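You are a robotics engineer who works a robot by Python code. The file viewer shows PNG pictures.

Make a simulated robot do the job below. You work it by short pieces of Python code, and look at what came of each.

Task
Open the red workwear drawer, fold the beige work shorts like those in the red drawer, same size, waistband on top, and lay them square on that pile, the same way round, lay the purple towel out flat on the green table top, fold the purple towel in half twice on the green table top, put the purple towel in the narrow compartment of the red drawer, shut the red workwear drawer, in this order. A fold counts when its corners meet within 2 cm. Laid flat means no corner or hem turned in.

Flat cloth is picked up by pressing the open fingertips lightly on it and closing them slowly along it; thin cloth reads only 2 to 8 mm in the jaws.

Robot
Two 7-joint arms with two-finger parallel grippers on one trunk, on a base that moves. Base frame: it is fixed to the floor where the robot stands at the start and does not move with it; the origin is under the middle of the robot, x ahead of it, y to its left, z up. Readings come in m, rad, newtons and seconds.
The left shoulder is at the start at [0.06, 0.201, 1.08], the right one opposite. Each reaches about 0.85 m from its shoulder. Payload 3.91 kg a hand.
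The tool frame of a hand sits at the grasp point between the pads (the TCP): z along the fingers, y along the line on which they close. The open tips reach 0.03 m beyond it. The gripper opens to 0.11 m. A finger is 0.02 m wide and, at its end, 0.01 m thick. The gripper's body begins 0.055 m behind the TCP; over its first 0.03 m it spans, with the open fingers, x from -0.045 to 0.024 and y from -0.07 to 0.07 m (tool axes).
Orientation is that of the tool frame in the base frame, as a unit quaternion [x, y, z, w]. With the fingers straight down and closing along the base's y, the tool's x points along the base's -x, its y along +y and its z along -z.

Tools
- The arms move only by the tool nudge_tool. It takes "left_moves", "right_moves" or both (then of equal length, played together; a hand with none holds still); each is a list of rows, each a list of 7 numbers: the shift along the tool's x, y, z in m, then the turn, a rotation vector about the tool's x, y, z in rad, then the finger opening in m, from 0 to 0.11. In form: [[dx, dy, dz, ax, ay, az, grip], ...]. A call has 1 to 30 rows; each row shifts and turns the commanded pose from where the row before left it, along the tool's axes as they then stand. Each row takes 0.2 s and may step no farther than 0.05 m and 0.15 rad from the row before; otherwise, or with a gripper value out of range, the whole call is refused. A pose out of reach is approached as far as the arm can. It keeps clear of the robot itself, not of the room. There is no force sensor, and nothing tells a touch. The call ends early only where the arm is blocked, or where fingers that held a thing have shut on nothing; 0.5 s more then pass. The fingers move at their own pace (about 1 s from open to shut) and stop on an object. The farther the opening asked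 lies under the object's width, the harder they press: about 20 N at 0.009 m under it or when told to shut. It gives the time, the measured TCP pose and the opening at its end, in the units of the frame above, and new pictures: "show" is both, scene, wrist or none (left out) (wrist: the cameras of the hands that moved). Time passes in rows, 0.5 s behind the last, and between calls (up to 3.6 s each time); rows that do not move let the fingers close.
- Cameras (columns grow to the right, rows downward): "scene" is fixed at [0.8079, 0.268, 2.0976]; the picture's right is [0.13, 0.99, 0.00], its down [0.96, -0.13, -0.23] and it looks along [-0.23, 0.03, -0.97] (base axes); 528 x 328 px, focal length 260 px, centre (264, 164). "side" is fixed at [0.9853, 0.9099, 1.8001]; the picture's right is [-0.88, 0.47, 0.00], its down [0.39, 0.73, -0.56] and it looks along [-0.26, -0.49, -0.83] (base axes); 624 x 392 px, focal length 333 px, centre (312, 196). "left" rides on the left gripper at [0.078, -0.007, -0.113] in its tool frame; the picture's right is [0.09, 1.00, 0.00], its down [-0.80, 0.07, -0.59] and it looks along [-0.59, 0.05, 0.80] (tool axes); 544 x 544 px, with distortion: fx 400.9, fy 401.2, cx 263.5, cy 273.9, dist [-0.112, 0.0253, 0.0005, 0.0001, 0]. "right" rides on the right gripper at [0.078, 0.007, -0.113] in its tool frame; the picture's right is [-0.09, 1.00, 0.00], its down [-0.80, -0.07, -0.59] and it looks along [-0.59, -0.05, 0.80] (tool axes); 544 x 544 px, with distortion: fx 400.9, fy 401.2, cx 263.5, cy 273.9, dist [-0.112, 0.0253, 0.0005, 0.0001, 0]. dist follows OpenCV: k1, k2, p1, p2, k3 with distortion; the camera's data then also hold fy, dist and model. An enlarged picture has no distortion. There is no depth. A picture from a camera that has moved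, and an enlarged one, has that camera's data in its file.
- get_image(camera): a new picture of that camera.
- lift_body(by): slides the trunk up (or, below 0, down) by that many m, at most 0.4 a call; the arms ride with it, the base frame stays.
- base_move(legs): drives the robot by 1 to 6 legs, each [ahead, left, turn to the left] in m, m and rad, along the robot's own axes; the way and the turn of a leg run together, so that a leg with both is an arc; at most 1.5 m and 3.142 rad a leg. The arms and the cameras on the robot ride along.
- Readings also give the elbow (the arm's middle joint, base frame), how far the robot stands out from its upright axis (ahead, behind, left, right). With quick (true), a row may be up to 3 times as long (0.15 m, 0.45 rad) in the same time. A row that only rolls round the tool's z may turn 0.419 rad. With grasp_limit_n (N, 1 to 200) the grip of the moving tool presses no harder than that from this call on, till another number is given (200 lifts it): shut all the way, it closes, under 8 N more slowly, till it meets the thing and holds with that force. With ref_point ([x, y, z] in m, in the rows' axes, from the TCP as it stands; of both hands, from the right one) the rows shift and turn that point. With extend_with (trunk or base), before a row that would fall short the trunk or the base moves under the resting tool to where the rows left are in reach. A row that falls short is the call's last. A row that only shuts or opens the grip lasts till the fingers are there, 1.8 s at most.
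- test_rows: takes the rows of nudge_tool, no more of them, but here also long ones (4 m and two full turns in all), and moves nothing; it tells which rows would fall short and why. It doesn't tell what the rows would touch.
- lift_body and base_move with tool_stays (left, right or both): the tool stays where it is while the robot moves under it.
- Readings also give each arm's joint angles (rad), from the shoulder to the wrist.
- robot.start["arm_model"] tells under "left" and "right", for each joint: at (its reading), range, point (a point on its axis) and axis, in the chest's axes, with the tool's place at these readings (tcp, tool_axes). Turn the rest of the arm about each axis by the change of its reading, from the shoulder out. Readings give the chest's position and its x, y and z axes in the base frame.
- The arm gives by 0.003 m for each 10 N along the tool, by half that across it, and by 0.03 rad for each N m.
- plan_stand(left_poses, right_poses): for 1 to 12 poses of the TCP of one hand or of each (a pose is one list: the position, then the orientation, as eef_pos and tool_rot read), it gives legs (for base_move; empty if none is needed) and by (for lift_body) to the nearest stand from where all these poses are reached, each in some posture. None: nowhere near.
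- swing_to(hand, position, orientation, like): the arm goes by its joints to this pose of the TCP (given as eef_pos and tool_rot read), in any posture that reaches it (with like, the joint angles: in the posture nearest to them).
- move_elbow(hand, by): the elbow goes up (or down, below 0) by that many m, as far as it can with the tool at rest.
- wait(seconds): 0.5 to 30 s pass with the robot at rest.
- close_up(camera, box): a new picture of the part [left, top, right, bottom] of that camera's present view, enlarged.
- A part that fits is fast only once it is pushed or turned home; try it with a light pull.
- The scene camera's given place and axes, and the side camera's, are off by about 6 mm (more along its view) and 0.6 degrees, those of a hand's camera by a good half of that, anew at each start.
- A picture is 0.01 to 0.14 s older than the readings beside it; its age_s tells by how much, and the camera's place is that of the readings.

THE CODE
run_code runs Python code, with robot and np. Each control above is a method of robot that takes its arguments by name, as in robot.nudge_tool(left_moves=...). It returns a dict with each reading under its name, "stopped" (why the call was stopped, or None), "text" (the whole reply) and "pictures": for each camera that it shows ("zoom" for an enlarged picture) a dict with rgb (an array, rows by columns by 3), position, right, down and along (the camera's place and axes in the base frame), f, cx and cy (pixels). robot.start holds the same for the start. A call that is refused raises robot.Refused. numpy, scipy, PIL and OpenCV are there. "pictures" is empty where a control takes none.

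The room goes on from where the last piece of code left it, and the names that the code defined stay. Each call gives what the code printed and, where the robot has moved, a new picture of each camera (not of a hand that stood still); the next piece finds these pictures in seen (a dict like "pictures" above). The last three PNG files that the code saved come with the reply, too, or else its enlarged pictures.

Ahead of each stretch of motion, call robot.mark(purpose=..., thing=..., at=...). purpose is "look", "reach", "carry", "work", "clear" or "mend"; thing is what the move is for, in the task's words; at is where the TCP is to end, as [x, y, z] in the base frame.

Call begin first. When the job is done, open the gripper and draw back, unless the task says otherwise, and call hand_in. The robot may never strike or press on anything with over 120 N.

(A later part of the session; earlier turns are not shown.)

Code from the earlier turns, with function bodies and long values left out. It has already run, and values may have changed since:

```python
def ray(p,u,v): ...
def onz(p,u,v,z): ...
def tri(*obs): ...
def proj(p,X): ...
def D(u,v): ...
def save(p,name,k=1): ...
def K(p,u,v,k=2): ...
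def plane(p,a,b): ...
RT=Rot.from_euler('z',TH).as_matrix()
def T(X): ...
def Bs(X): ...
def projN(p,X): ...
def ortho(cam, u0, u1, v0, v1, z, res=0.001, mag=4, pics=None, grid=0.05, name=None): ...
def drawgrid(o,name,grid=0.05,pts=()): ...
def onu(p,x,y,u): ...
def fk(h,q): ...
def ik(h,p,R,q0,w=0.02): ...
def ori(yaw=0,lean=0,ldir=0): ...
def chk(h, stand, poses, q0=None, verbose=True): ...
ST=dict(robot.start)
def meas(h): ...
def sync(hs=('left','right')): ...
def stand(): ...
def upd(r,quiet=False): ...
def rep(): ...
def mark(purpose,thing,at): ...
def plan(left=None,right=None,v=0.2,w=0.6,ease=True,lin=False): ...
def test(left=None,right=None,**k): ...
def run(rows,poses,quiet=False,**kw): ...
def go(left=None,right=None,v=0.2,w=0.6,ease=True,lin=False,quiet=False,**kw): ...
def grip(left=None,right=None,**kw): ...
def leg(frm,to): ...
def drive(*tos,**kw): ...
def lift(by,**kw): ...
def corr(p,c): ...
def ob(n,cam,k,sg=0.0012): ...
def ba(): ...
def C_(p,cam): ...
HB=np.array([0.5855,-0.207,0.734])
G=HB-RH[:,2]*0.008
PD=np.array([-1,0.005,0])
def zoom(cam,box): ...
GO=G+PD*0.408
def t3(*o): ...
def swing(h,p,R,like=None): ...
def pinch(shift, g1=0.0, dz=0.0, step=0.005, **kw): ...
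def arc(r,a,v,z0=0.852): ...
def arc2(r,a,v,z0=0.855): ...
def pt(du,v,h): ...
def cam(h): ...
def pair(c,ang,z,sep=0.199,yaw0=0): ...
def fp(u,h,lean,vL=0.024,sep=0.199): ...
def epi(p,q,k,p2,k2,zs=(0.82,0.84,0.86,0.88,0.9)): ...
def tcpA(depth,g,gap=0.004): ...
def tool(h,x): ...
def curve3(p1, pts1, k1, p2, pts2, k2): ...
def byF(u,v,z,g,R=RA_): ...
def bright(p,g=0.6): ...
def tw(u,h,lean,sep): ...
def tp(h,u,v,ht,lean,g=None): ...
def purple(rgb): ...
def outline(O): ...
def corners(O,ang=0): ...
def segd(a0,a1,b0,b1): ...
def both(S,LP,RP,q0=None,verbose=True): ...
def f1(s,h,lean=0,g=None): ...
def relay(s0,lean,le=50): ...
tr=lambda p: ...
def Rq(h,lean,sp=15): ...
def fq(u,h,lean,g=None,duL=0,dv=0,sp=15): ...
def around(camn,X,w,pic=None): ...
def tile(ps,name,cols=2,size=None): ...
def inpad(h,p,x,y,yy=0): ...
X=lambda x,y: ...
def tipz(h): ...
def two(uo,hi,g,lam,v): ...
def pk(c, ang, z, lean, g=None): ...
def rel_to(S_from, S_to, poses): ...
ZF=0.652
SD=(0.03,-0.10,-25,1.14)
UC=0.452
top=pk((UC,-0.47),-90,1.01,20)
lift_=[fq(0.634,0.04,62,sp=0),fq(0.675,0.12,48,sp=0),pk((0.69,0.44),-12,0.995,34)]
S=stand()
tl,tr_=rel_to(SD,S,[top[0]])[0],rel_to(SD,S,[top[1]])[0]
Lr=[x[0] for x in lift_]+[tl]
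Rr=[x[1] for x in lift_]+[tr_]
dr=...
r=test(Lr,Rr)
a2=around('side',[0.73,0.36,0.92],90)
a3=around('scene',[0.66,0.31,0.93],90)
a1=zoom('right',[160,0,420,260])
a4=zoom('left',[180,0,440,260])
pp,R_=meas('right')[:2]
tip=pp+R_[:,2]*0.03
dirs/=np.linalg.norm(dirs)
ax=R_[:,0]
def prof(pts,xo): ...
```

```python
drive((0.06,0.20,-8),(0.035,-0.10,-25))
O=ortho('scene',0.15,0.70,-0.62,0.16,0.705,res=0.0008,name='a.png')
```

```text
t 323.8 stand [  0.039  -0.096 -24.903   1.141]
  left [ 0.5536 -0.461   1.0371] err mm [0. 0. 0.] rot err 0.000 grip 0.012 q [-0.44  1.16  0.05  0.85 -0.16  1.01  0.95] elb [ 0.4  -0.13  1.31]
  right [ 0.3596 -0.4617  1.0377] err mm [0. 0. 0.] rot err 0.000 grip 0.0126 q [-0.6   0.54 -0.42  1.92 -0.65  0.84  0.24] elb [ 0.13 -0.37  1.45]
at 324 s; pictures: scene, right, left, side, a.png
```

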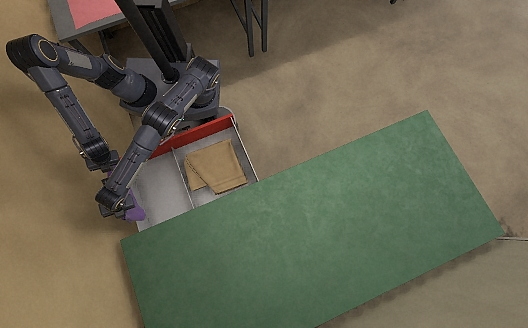

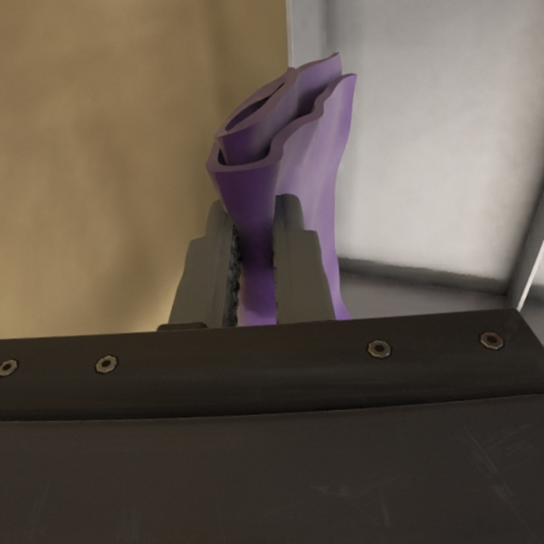

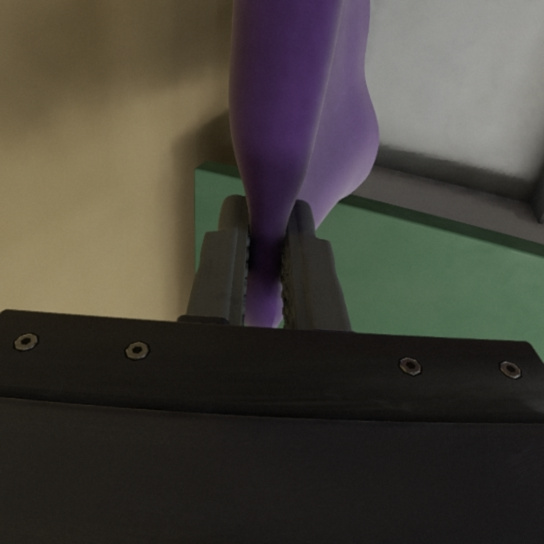

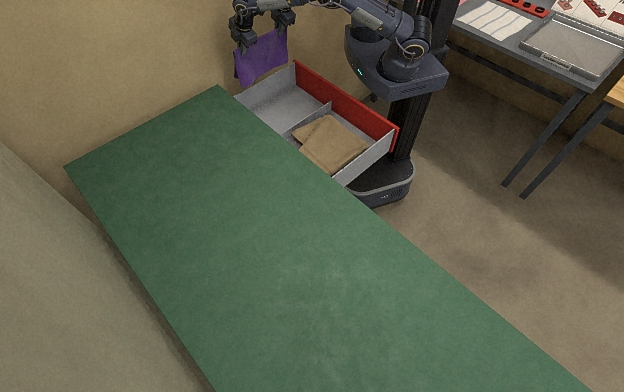

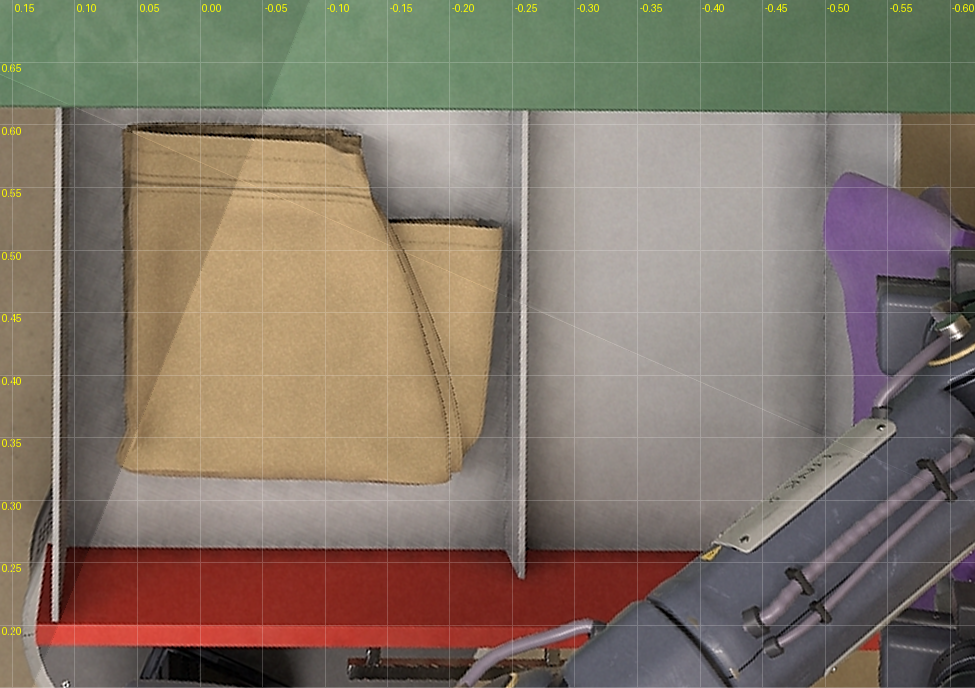

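```python
zr=zoom('right',[250,0,544,294]);zs=zoom('side',[225,50,355,132]);zc=zoom('scene',[115,150,215,240]);tile([zr,zs,zc],'a.png')
print(zc['rgb'].shape)
```

```text
tile 624 544
(328, 528, 3)
at 326 s; pictures: a.png
```

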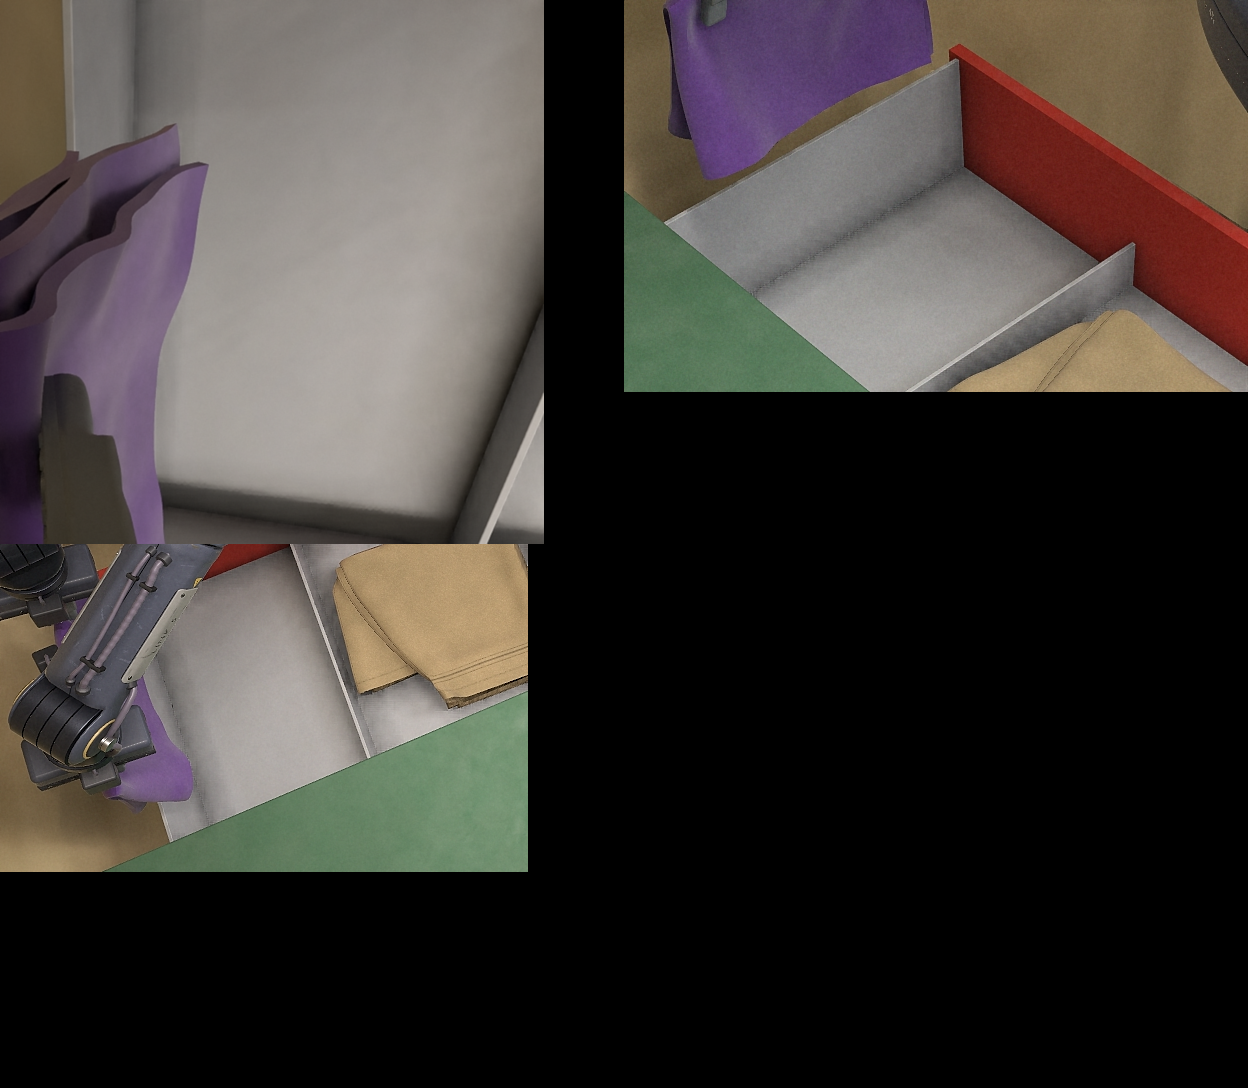

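```python
def line_vz(obs):
    # line along u: least squares (v,z) from rays
    A_=[];b_=[]
    for p,x,y in obs:
        o,d=ray(p,x,y);o=T(o);d=RT.T@d;n=np.array([d[2],-d[1]]);n/=np.linalg.norm(n);A_.append(n);b_.append(n@o[1:])
    A_=np.array(A_);b_=np.array(b_);x=np.linalg.lstsq(A_,b_,rcond=None)[0];return x.round(4),(A_@x-b_).round(4)
print('wall top inner',line_vz([(zr,72,50),(zs,700-624,206),(zs,955-624,62),(zc,173,840-544)]))
print('wall foot',line_vz([(zr,134,60),(zs,757-624,294),(zs,965-624,168),(zc,211,825-544)]))
print('divider top',line_vz([(zr,514,470),(zs,1000-624,332),(zs,1130-624,245),(zc,370,755-544)]))
print('divider foot R',line_vz([(zr,470,490),(zc,366,757-544)]))
print('far hem',t3(K(zs,712-624,180,1),K(zc,185,801-544,1)))
print('near hem L1',t3(K(zs,931-624,63,1),K(zr,208,166,1)),'L2',t3(K(zs,933-624,50,1),K(zr,176,126,1)))
print('alt',t3(K(zs,931-624,63,1),K(zr,176,126,1)),t3(K(zs,933-624,50,1),K(zr,208,166,1)))
```

```text
wall top inner (array([-0.5203,  0.7855]), array([ 0.0003, -0.0004,  0.0005, -0.0004]))
wall foot (array([-0.5213,  0.647 ]), array([ 0.,  0., -0., -0.]))
divider top (array([-0.2584,  0.7037]), array([-0.0007, -0.0003, -0.0005,  0.0013]))
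divider foot R (array([-0.2696,  0.675 ]), array([-0.,  0.]))
far hem (array([ 0.5927, -0.4564,  0.8646]), [0.0044, 0.0044])
near hem L1 (array([ 0.3324, -0.4458,  0.8654]), [0.0003, 0.0003]) L2 (array([ 0.3189, -0.4578,  0.8673]), [0.0003, 0.0003])
alt (array([ 0.3208, -0.4601,  0.8529]), [0.0004, 0.0004]) (array([ 0.33  , -0.4443,  0.879 ]), [0.0002, 0.0002])
at 326 s; pictures: none, as the robot has not moved
```

```python
dr=[pk((UC,-0.476),-90,0.88,17),pk((UC,-0.486),-90,0.813,15),pk((UC,-0.463),-90,0.789,15),pk((UC,-0.427),-90,0.765,15),pk((UC,-0.365),-90,0.712,18),pk((UC,-0.332),-90,0.683,22)]
r=test([x[0] for x in dr],[x[1] for x in dr]);assert 'every row' in r['text']
go(left=[x[0] for x in dr],right=[x[1] for x in dr],v=[0.18,0.15,0.15,0.15,0.13,0.09],w=0.6)
zr=zoom('right',[0,0,272,272]);zs=zoom('side',[225,60,355,142]);zc=zoom('scene',[115,150,215,240]);tile([zr,zs,zc],'a.png')
```

```text
13 rows: every row is in reach
t 329.9 stand [  0.039  -0.095 -24.903   1.141]
  left [ 0.5496 -0.3199  0.7107] err mm [ 0.6  0.9 -0.1] rot err 0.001 grip 0.0117 q [-0.02  1.51  0.06  1.2  -0.24  0.27  0.65] elb [ 0.48 -0.08  1.16]
  right [ 0.3557 -0.32    0.7109] err mm [0.7 0.7 0.1] rot err 0.001 grip 0.0126 q [-0.86  1.65 -0.5   1.71 -0.48  0.2   0.83] elb [ 0.31 -0.17  1.2 ]
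tile 624 544
at 330 s; pictures: scene, right, left, side, a.png
```

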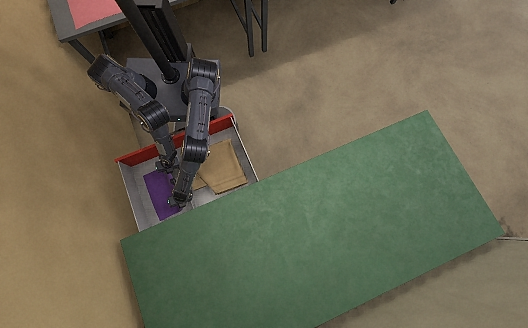

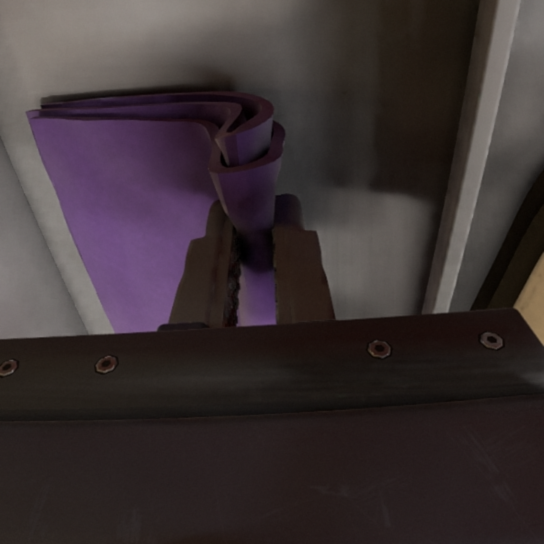

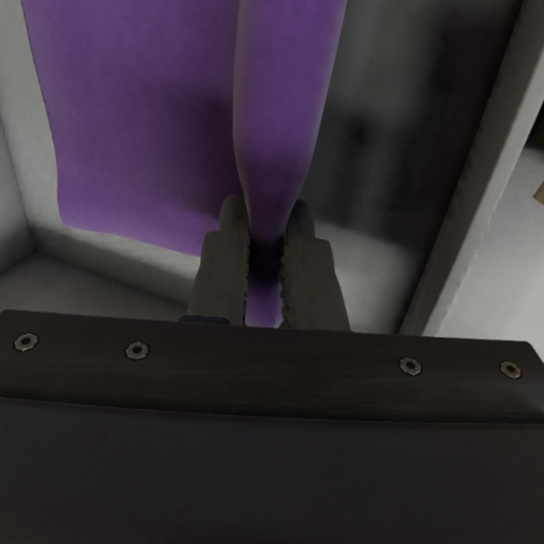

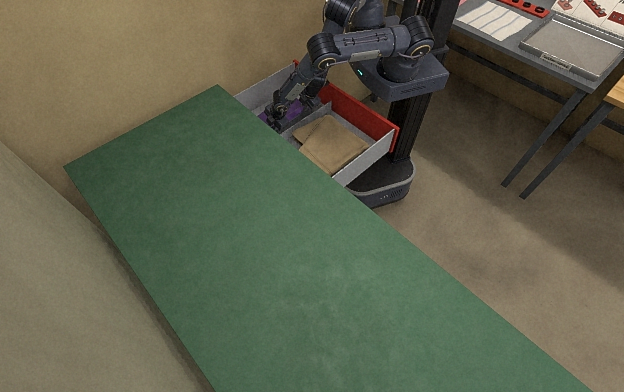

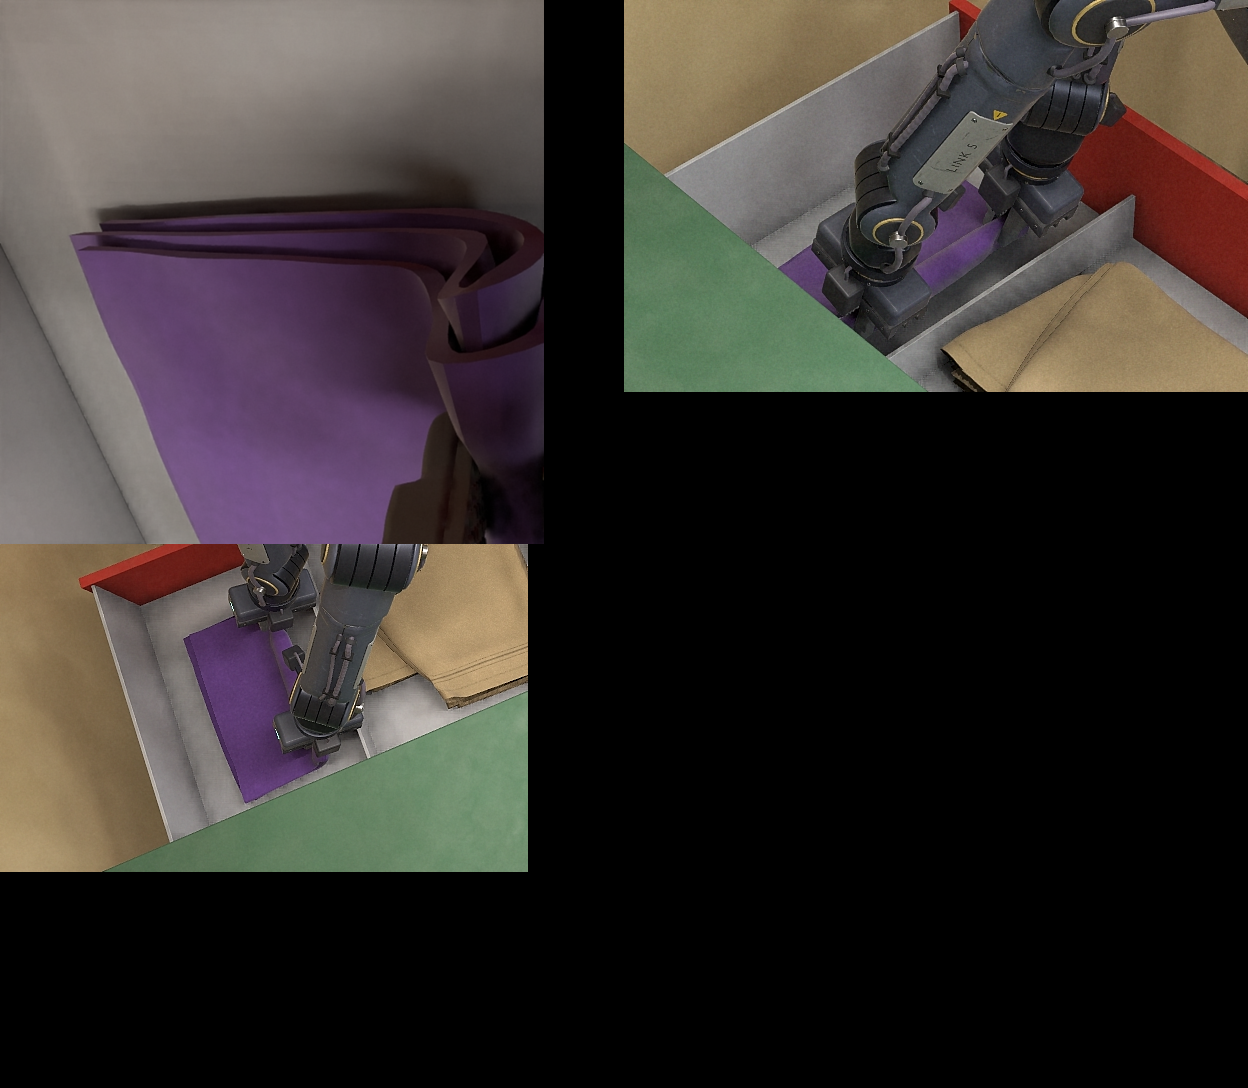

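```python
zr=zoom('right',[10,60,120,170]);zc=around('scene',[0.315,-0.465,0.665],30);zf=around('scene',[0.59,-0.46,0.665],30)
b=lambda p,g=1.6: dict(p,rgb=np.clip(255*(p['rgb']/255.)**(1/g),0,255).astype(np.uint8))
save(b(zr),'a.png',2);tile([b(zc,1.3),b(zf,1.3)],'b.png')
```

```text
tile 528 328
at 330 s; pictures: a.png, b.png
```

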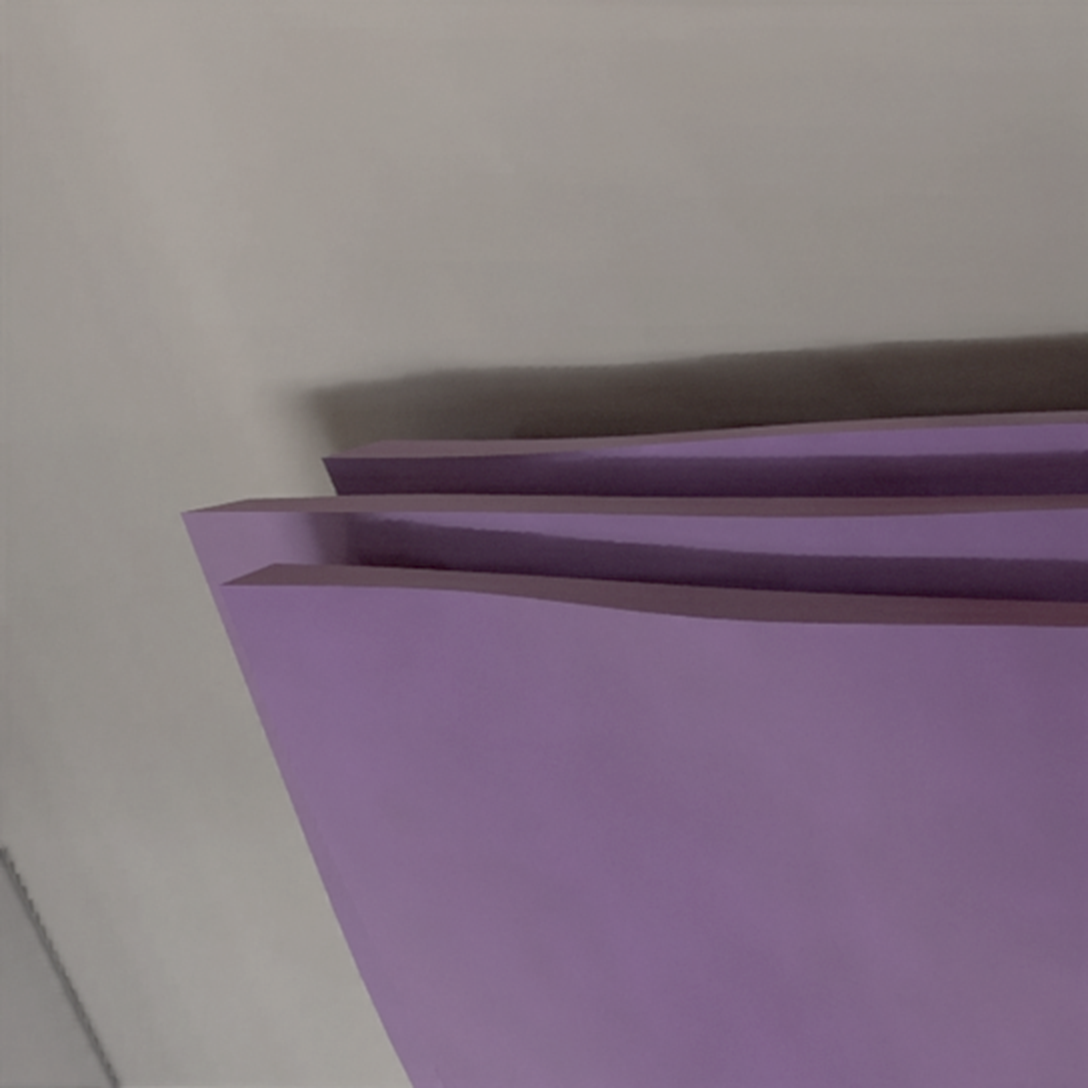

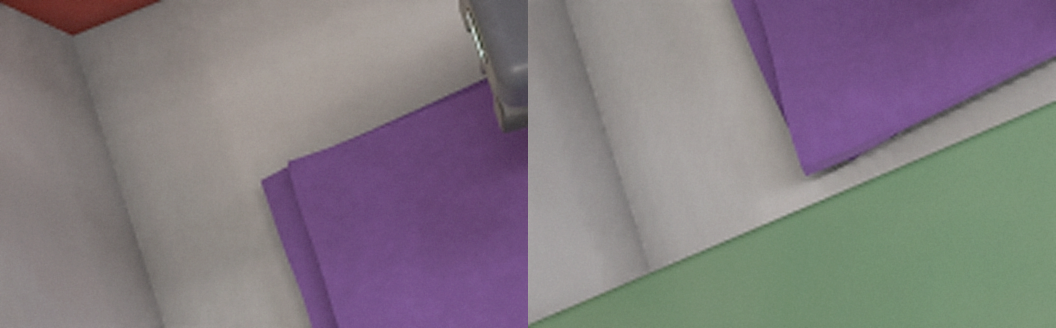

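```python
print('L3',t3(K(zr,182,512),K(zc,262,181,1)));print('L4',t3(K(zr,223,584),K(zc,289,162,1)))
for z in(0.656,0.659,0.662): print('L2',T(onz(*K(zr,323,458),z)))
print('shadow corner',T(onz(*K(zr,305,392),0.65)))
print(T(zr['position']))
```

```text
L3 (array([ 0.3185, -0.4689,  0.6633]), [0.001, 0.001])
L4 (array([ 0.3196, -0.4546,  0.6733]), [0.001, 0.001])
L2 [ 0.3166 -0.4658  0.656 ]
L2 [ 0.3159 -0.4621  0.659 ]
L2 [ 0.3151 -0.4583  0.662 ]
shadow corner [ 0.3143 -0.4726  0.65  ]
[ 0.2777 -0.2692  0.8127]
at 330 s; pictures: none, as the robot has not moved
```

```python
for nm,pts,z in(('L2',[(323,458),(450,456),(560,455),(700,443),(850,430),(1080,421)],0.659),('L3',[(182,512),(400,513),(600,516),(850,517),(1080,508)],0.6633),('L4',[(223,584),(450,588),(600,606),(750,622),(1080,627)],0.668),('shadow',[(305,392),(420,375),(600,365),(800,348),(1080,337)],0.65)):
    print(nm,[T(onz(*K(zr,x,y),z))[:2].round(4).tolist() for x,y in pts])
zf2=around('scene',[0.592,-0.45,0.66],20);zl=zoom('left',[30,150,170,290]);tile([b(zf2,1.5),b(zl,1.6)],'a.png')
```

```text
L2 [[0.3159, -0.4621], [0.3157, -0.4519], [0.3156, -0.4434], [0.3149, -0.4326], [0.3142, -0.4216], [0.3137, -0.4058]]
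L3 [[0.3179, -0.47], [0.3177, -0.4524], [0.3177, -0.4372], [0.3176, -0.4193], [0.3169, -0.4036]]
L4 [[0.3205, -0.4629], [0.3204, -0.4451], [0.3211, -0.4343], [0.3218, -0.4239], [0.3215, -0.4016]]
shadow [[0.3143, -0.4726], [0.3134, -0.4625], [0.3129, -0.4478], [0.312, -0.4323], [0.3115, -0.4122]]
tile 544 544
at 330 s; pictures: a.png
```

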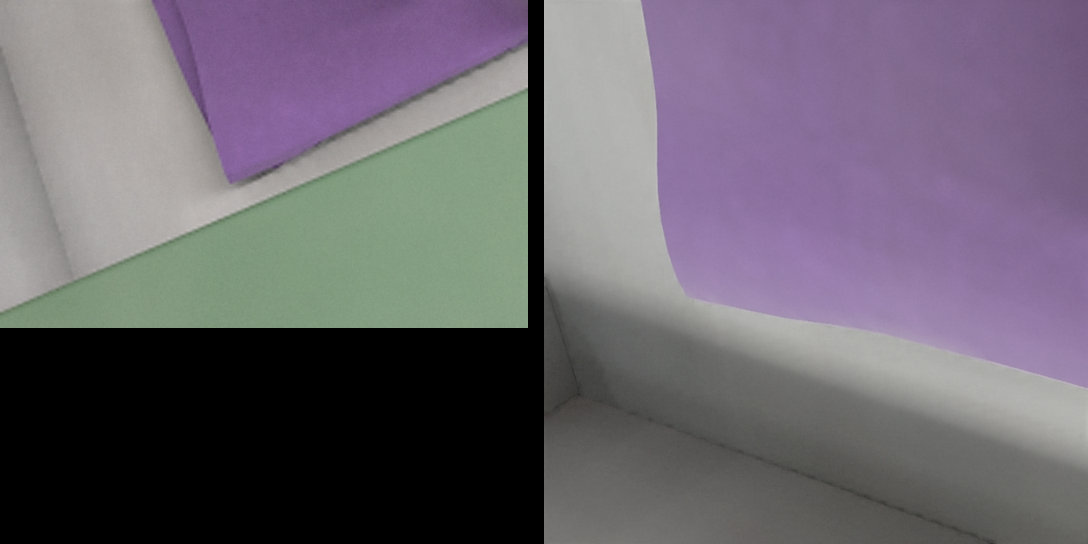

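```python
o,d=ray(zl,580-544,394);o=T(o);d=RT.T@d
for v in(-0.5203,-0.5213): print(o+d*(v-o[1])/d[1])
zr2=zoom('right',[0,130,220,350]);save(b(zr2),'a.png',1.5)
print(line_vz([(zl,562-544,330),(zl,578-544,388),(zc,110,150),(zc,155,300)]))
print(line_vz([(zr,2/2,852/2),(zr,116/2,1084/2),(zc,110,150),(zc,155,300)]))
```

```text
[ 0.645  -0.5203  0.6529]
[ 0.6457 -0.5213  0.6522]
(array([-0.5179,  0.6544]), array([ 0.0002, -0.0002,  0.0006, -0.0006]))
(array([-0.519 ,  0.6513]), array([ 0.    , -0.    ,  0.0006, -0.0006]))
at 330 s; pictures: a.png
```

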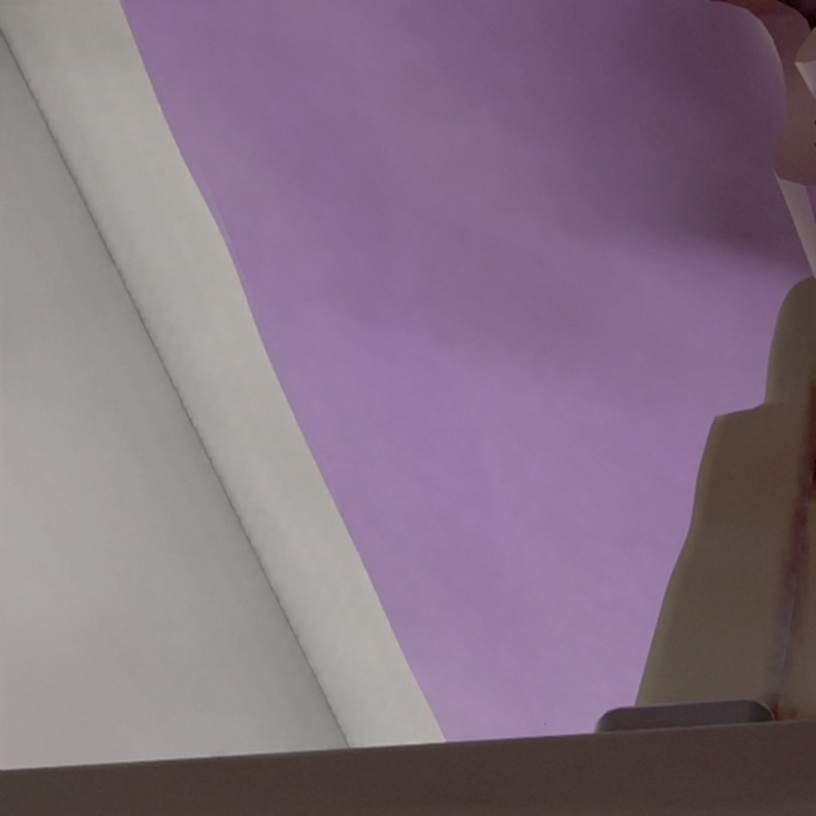

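```python
out=[pk((UC,-0.319),-90,0.688,16,0.04),pk((UC,-0.314),-90,0.725,12,0.04),pk((UC,-0.32),-90,0.83,8,0.04)]
r=test([x[0] for x in out],[x[1] for x in out]);assert 'every row' in r['text']
mark('clear','purple towel',out[-1][1][0])
grip(left=0.04,right=0.04)
go(left=[x[0] for x in out],right=[x[1] for x in out],v=[0.05,0.1,0.18],w=0.6)
zr=around('right',[0.32,-0.39,0.665],270);zs=zoom('side',[225,60,355,142]);zc=zoom('scene',[115,150,215,240]);zl=around('left',[0.55,-0.39,0.665],300);tile([b(zr,1.3),b(zl,1.3),zs,zc],'a.png')
```

```text
7 rows: every row is in reach
t 331.2 stand [  0.039  -0.095 -24.903   1.141]
  left [ 0.5492 -0.3199  0.711 ] err mm [0.2 0.9 0.2] rot err 0.003 grip 0.0396 q [-0.03  1.51  0.06  1.21 -0.24  0.27  0.65] elb [ 0.48 -0.08  1.16]
  right [ 0.3551 -0.32    0.7107] err mm [ 0.1  0.7 -0.1] rot err 0.003 grip 0.0396 q [-0.86  1.65 -0.5   1.71 -0.48  0.2   0.83] elb [ 0.31 -0.17  1.2 ]
t 333.4 stand [  0.039  -0.095 -24.903   1.14 ]
  left [ 0.5489 -0.3152  0.8602] err mm [-0.1  0.6  0.5] rot err 0.005 grip 0.0396 q [-0.31  1.19 -0.11  1.33 -0.22  0.64  0.88] elb [ 0.43 -0.11  1.29]
  right [ 0.3548 -0.3158  0.8597] err mm [-0.2  0.  -0. ] rot err 0.003 grip 0.0396 q [-0.66  1.04 -0.31  1.99 -0.54  0.35  0.56] elb [ 0.26 -0.3   1.36]
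tile 624 544
at 333 s; pictures: scene, right, left, side, a.png
```

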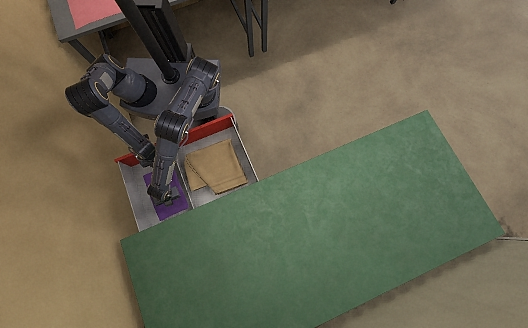

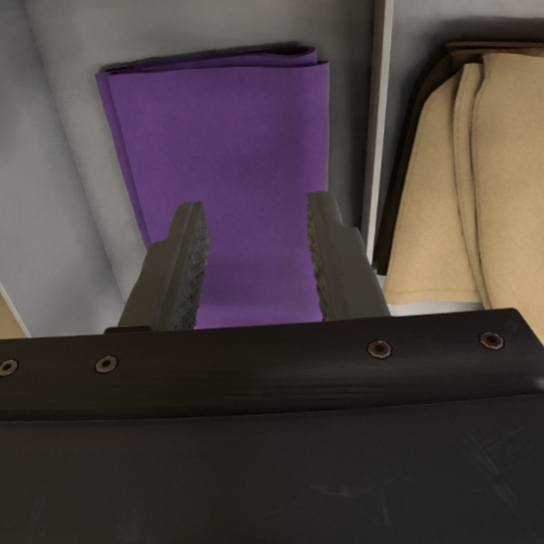

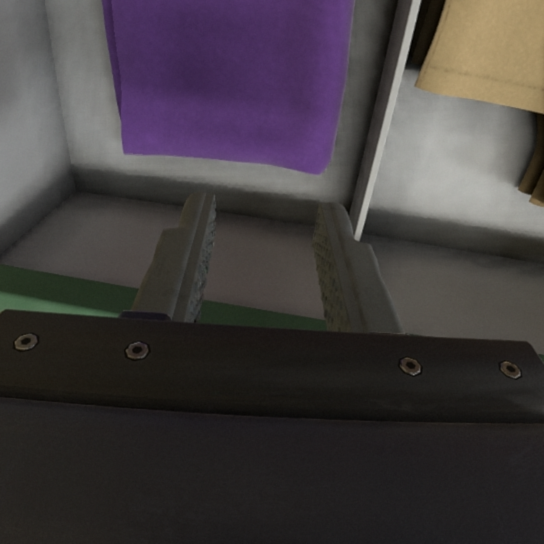

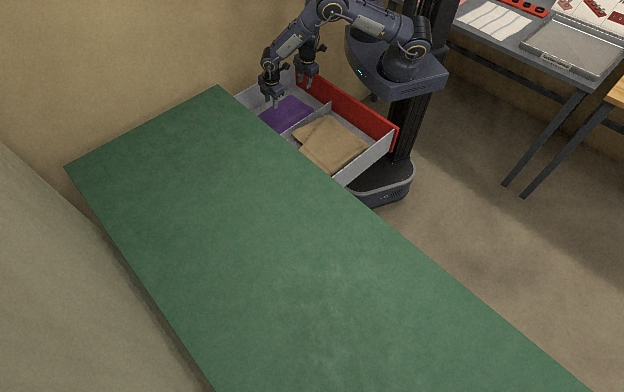

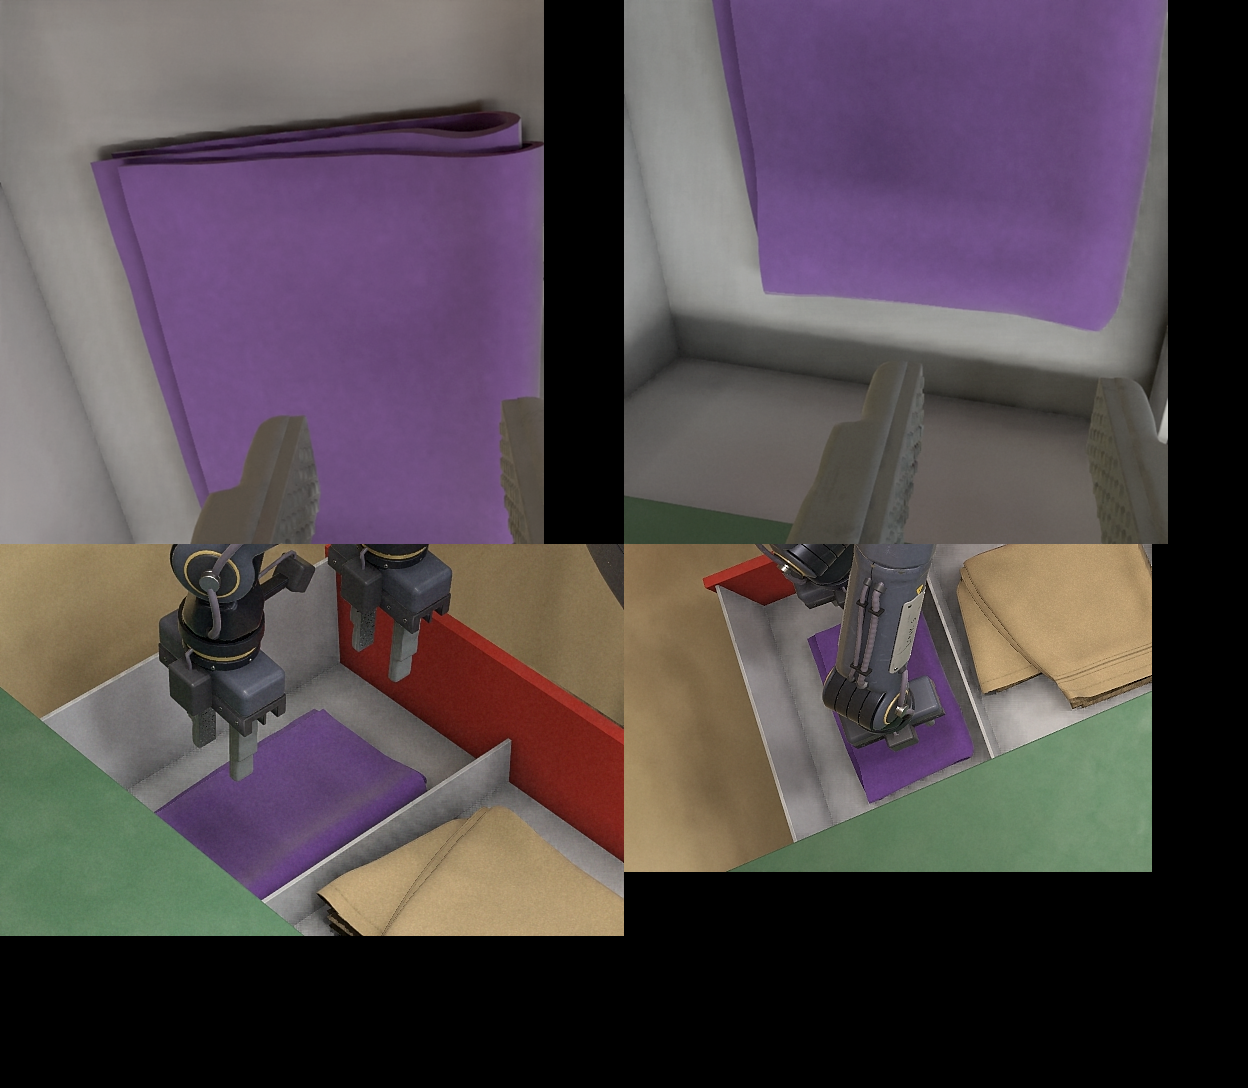

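```python
z1=around('right',[0.32,-0.455,0.665],90);z2=around('scene',[0.315,-0.465,0.665],30);z3=around('side',[0.315,-0.465,0.665],40);tile([b(z1,1.5),b(z2,1.3),b(z3,1.3)],'a.png')
print(HB,G,GO,PD)
RH=ori(-90,45);print(RH)
for S_ in [(-0.08,0.16,0,1.14),(-0.10,0.12,0,1.14),(-0.12,0.10,0,1.14),(-0.12,0.05,10,1.14)]:
    print(S_);chk('right',S_,[(GO-RH[:,2]*0.06,RH),(GO,RH),((GO+G)/2,RH),(G,RH)],[0.5,0.9,0.2,2.0,0,-0.3,1.5])
```

```text
tile 624 544
[ 0.5855 -0.207   0.734 ] [ 0.5798 -0.207   0.7397] [ 0.1718 -0.205   0.7397] [-1.     0.005  0.   ]
[[-0.      0.7071  0.7071]
 [ 1.      0.      0.    ]
 [-0.      0.7071 -0.7071]]
(-0.08, 0.16, 0, 1.14)
   [ 0.129 -0.205  0.782] err 0.000 [ 1.29  1.11 -0.25  2.29 -1.03 -1.16  0.97] elbow [ 0.06 -0.37  1.18] wrist(chest) [ 0.06 -0.36 -0.21]
   [ 0.172 -0.205  0.74 ] err 0.000 [ 1.21  1.22 -0.16  2.16 -0.88 -1.1   0.98] elbow [ 0.09 -0.36  1.15] wrist(chest) [ 0.11 -0.36 -0.26]
   [ 0.376 -0.206  0.74 ] err 0.000 [ 0.81  1.19  0.05  1.84 -0.47 -0.72  1.1 ] elbow [ 0.19 -0.3   1.18] wrist(chest) [ 0.31 -0.37 -0.26]
   [ 0.58  -0.207  0.74 ] err 0.000 [ 0.56  1.38  0.13  1.13 -0.34 -0.2   1.2 ] elbow [ 0.26 -0.23  1.14] wrist(chest) [ 0.51 -0.37 -0.26]
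(-0.1, 0.12, 0, 1.14)
   [ 0.129 -0.205  0.782] err 0.000 [ 1.17  1.21 -0.23  2.36 -0.86 -1.27  0.87] elbow [ 0.08 -0.4   1.15] wrist(chest) [ 0.08 -0.32 -0.21]
   [ 0.172 -0.205  0.74 ] err 0.000 [ 1.09  1.3  -0.13  2.21 -0.72 -1.2   0.91] elbow [ 0.11 -0.38  1.13] wrist(chest) [ 0.13 -0.32 -0.26]
   [ 0.376 -0.206  0.74 ] err 0.000 [ 0.72  1.23  0.09  1.84 -0.31 -0.75  1.02] elbow [ 0.2  -0.32  1.17] wrist(chest) [ 0.33 -0.33 -0.26]
   [ 0.58  -0.207  0.74 ] err 0.000 [ 0.45  1.41  0.08  1.1  -0.13 -0.21  1.1 ] elbow [ 0.26 -0.24  1.14] wrist(chest) [ 0.53 -0.33 -0.26]
(-0.12, 0.1, 0, 1.14)
   [ 0.129 -0.205  0.782] err 0.000 [ 1.05  1.26 -0.21  2.38 -0.73 -1.34  0.88] elbow [ 0.1  -0.4   1.14] wrist(chest) [ 0.1  -0.3  -0.21]
   [ 0.172 -0.205  0.74 ] err 0.000 [ 0.98  1.34 -0.12  2.22 -0.61 -1.24  0.92] elbow [ 0.12 -0.39  1.12] wrist(chest) [ 0.15 -0.3  -0.26]
   [ 0.376 -0.206  0.74 ] err 0.000 [ 0.64  1.25  0.09  1.81 -0.23 -0.75  1.01] elbow [ 0.2  -0.32  1.17] wrist(chest) [ 0.35 -0.31 -0.26]
   [ 0.58  -0.207  0.74 ] err 0.000 [ 0.38  1.45  0.04  1.01 -0.05 -0.17  1.09] elbow [ 0.25 -0.23  1.14] wrist(chest) [ 0.55 -0.31 -0.26]
(-0.12, 0.05, 10, 1.14)
   [ 0.129 -0.205  0.782] err 0.000 [ 1.16  1.43 -0.28  2.44 -0.73 -1.62  0.83] elbow [ 0.16 -0.41  1.08] wrist(chest) [ 0.06 -0.27 -0.21]
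   [ 0.172 -0.205  0.74 ] err 0.000 [ 1.09  1.45 -0.16  2.29 -0.59 -1.48  0.89] elbow [ 0.18 -0.4   1.08] wrist(chest) [ 0.1  -0.28 -0.26]
   [ 0.376 -0.206  0.74 ] err 0.000 [ 0.77  1.25  0.11  1.93 -0.18 -0.91  0.98] elbow [ 0.24 -0.34  1.16] wrist(chest) [ 0.3  -0.31 -0.26]
   [ 0.58  -0.207  0.74 ] err 0.000 [ 0.51  1.35  0.07  1.22  0.07 -0.33  0.99] elbow [ 0.29 -0.26  1.15] wrist(chest) [ 0.5  -0.35 -0.26]
at 333 s; pictures: a.png
```

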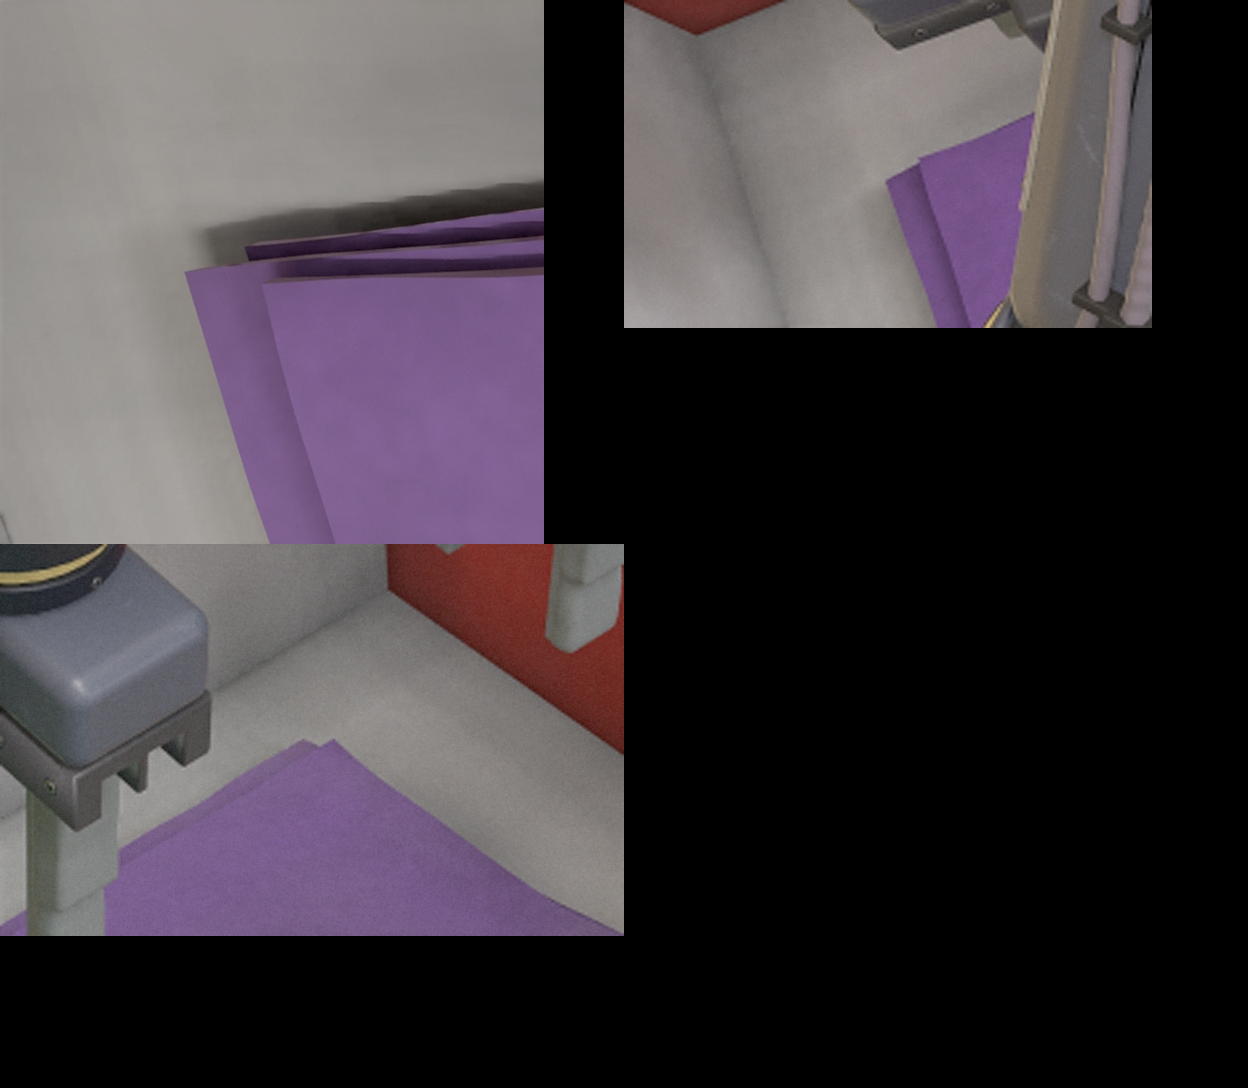

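```python
print('L3',t3(K(z1,186,273,1),K(z2,886-624,182,1),K(z3,303,740-544,1)))
print('L4',t3(K(z1,263,284,1),K(z2,919-624,159,1),K(z3,333,739-544,1)))
print('L2',t3(K(z1,245,247,1),K(zr0:=z1,245,247,1)) if False else T(onz(*K(z1,245,247,1),0.6605)))
```

```text
L3 (array([ 0.3187, -0.4678,  0.6655]), [0.0007, 0.0018, 0.0012])
L4 (array([ 0.3194, -0.4512,  0.6759]), [0.0008, 0.0018, 0.0011])
L2 [ 0.316  -0.4608  0.6605]
at 333 s; pictures: none, as the robot has not moved
```

```python
for nm,p,a,c in(('right',z1,(186,273),(263,284)),('scene',z2,(886-624,182),(919-624,159)),('side',z3,(303,740-544),(333,739-544))):
    for dz in (0.008,0.010,0.012):
        A_=T(onz(*K(p,*a,1),0.664));B_=T(onz(*K(p,*c,1),0.664+dz));print(nm,dz,((B_-A_)*1000).round(1),end=' | ')
    print()
```

```text
right 0.008 [ 0.9 15.3  8. ] | right 0.01 [ 0.6 16.4 10. ] | right 0.012 [ 0.4 17.5 12. ] | 
scene 0.008 [-0.3 15.9  8. ] | scene 0.01 [ 0.5 16.5 10. ] | scene 0.012 [ 1.2 17.2 12. ] | 
side 0.008 [-1.2 14.   8. ] | side 0.01 [ 0.3 15.9 10. ] | side 0.012 [ 1.9 17.8 12. ] |
at 333 s; pictures: none, as the robot has not moved
```

```python
ps=C_(seen['side'],'side');print('bench feet',T(onz(*K(ps,505,185,1),0)),T(onz(*K(ps,524,196,1),0)));print(ST['stands out'])
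mark('reach','red workwear drawer, handle',GO)
drive((-0.10,0.165,0))
zc=around('scene',[0.177,-0.205,0.734],60);zs=around('side',[0.177,-0.205,0.734],80);tile([zc,zs],'a.png')
Lr=[([0.42,0.22,0.93],ori(15),0.05),([0.36,0.33,1.0],ori(5),0.06),([0.33,0.38,1.04],ori(0),0.07)]
Rr=[([0.255,-0.06,0.90],ori(-25,12,0),0.04),([0.165,-0.19,0.865],ori(-80,36,0),0.036),(GO-RH[:,2]*0.055,RH,0.036)]
r=test(Lr,Rr)
r=test(Lr+[(None,),(None,)],Rr+[(GO,RH),(G,RH)])
```

```text
bench feet [-0.6217  0.5656  0.    ] [-0.6294  0.6949  0.    ]
[0.6, 0.29, 0.29, 0.3]
t 335.8 stand [-0.1    0.163 -0.036  1.14 ]
  left [0.4566 0.1819 0.8595] err mm [0. 0. 0.] rot err 0.000 grip 0.0396 q [-0.31  1.19 -0.11  1.32 -0.22  0.64  0.88] elb [0.26 0.32 1.29]
  right [0.2809 0.1001 0.8597] err mm [0. 0. 0.] rot err 0.000 grip 0.0396 q [-0.66  1.04 -0.31  1.98 -0.54  0.35  0.56] elb [0.19 0.07 1.36]
tile 624 392
21 rows: every row is in reach
33 rows: every row is in reach
at 336 s; pictures: scene, right, left, side, a.png
```

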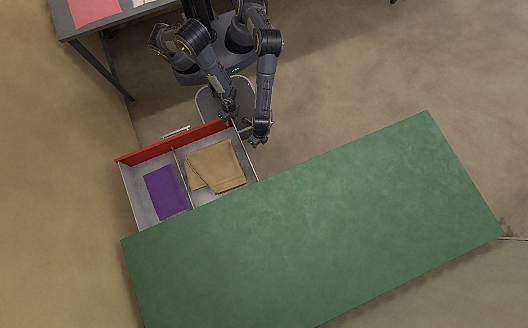

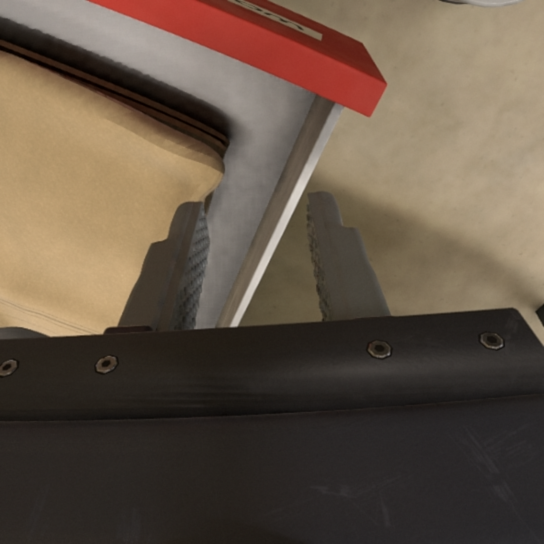

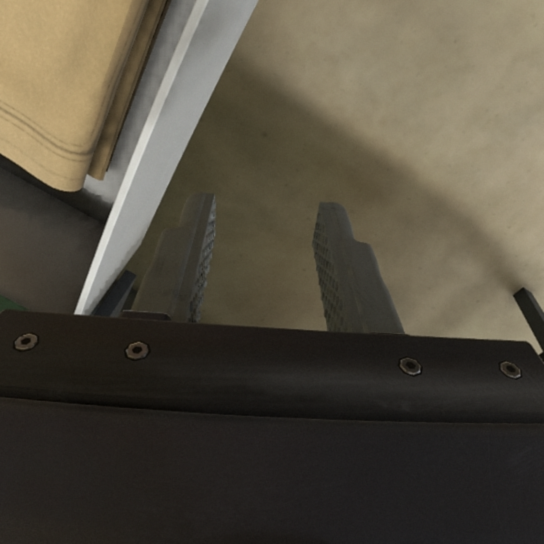

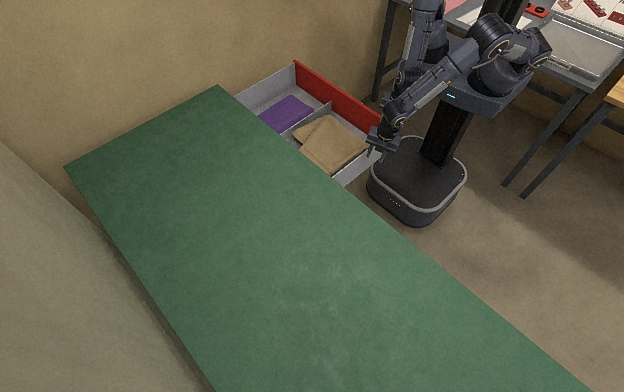

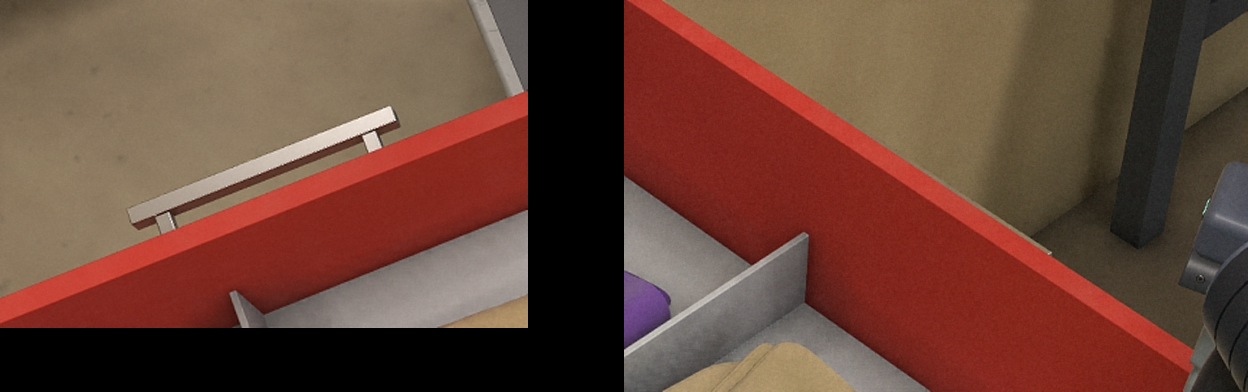

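```python
print('handle top face ends',T(onz(*K(zc,130,213,1),0.740)),T(onz(*K(zc,393,112,1),0.740)))
O=ortho('scene',0.2,0.66,-0.56,0.15,0.69,res=0.0007,mag=5,name='a.png')
z2=zoom('side',[250,88,380,180]);save(z2,'b.png',2)
```

```text
handle top face ends [ 0.1775 -0.2922  0.74  ] [ 0.18   -0.1147  0.74  ]
at 336 s; pictures: a.png, b.png
```

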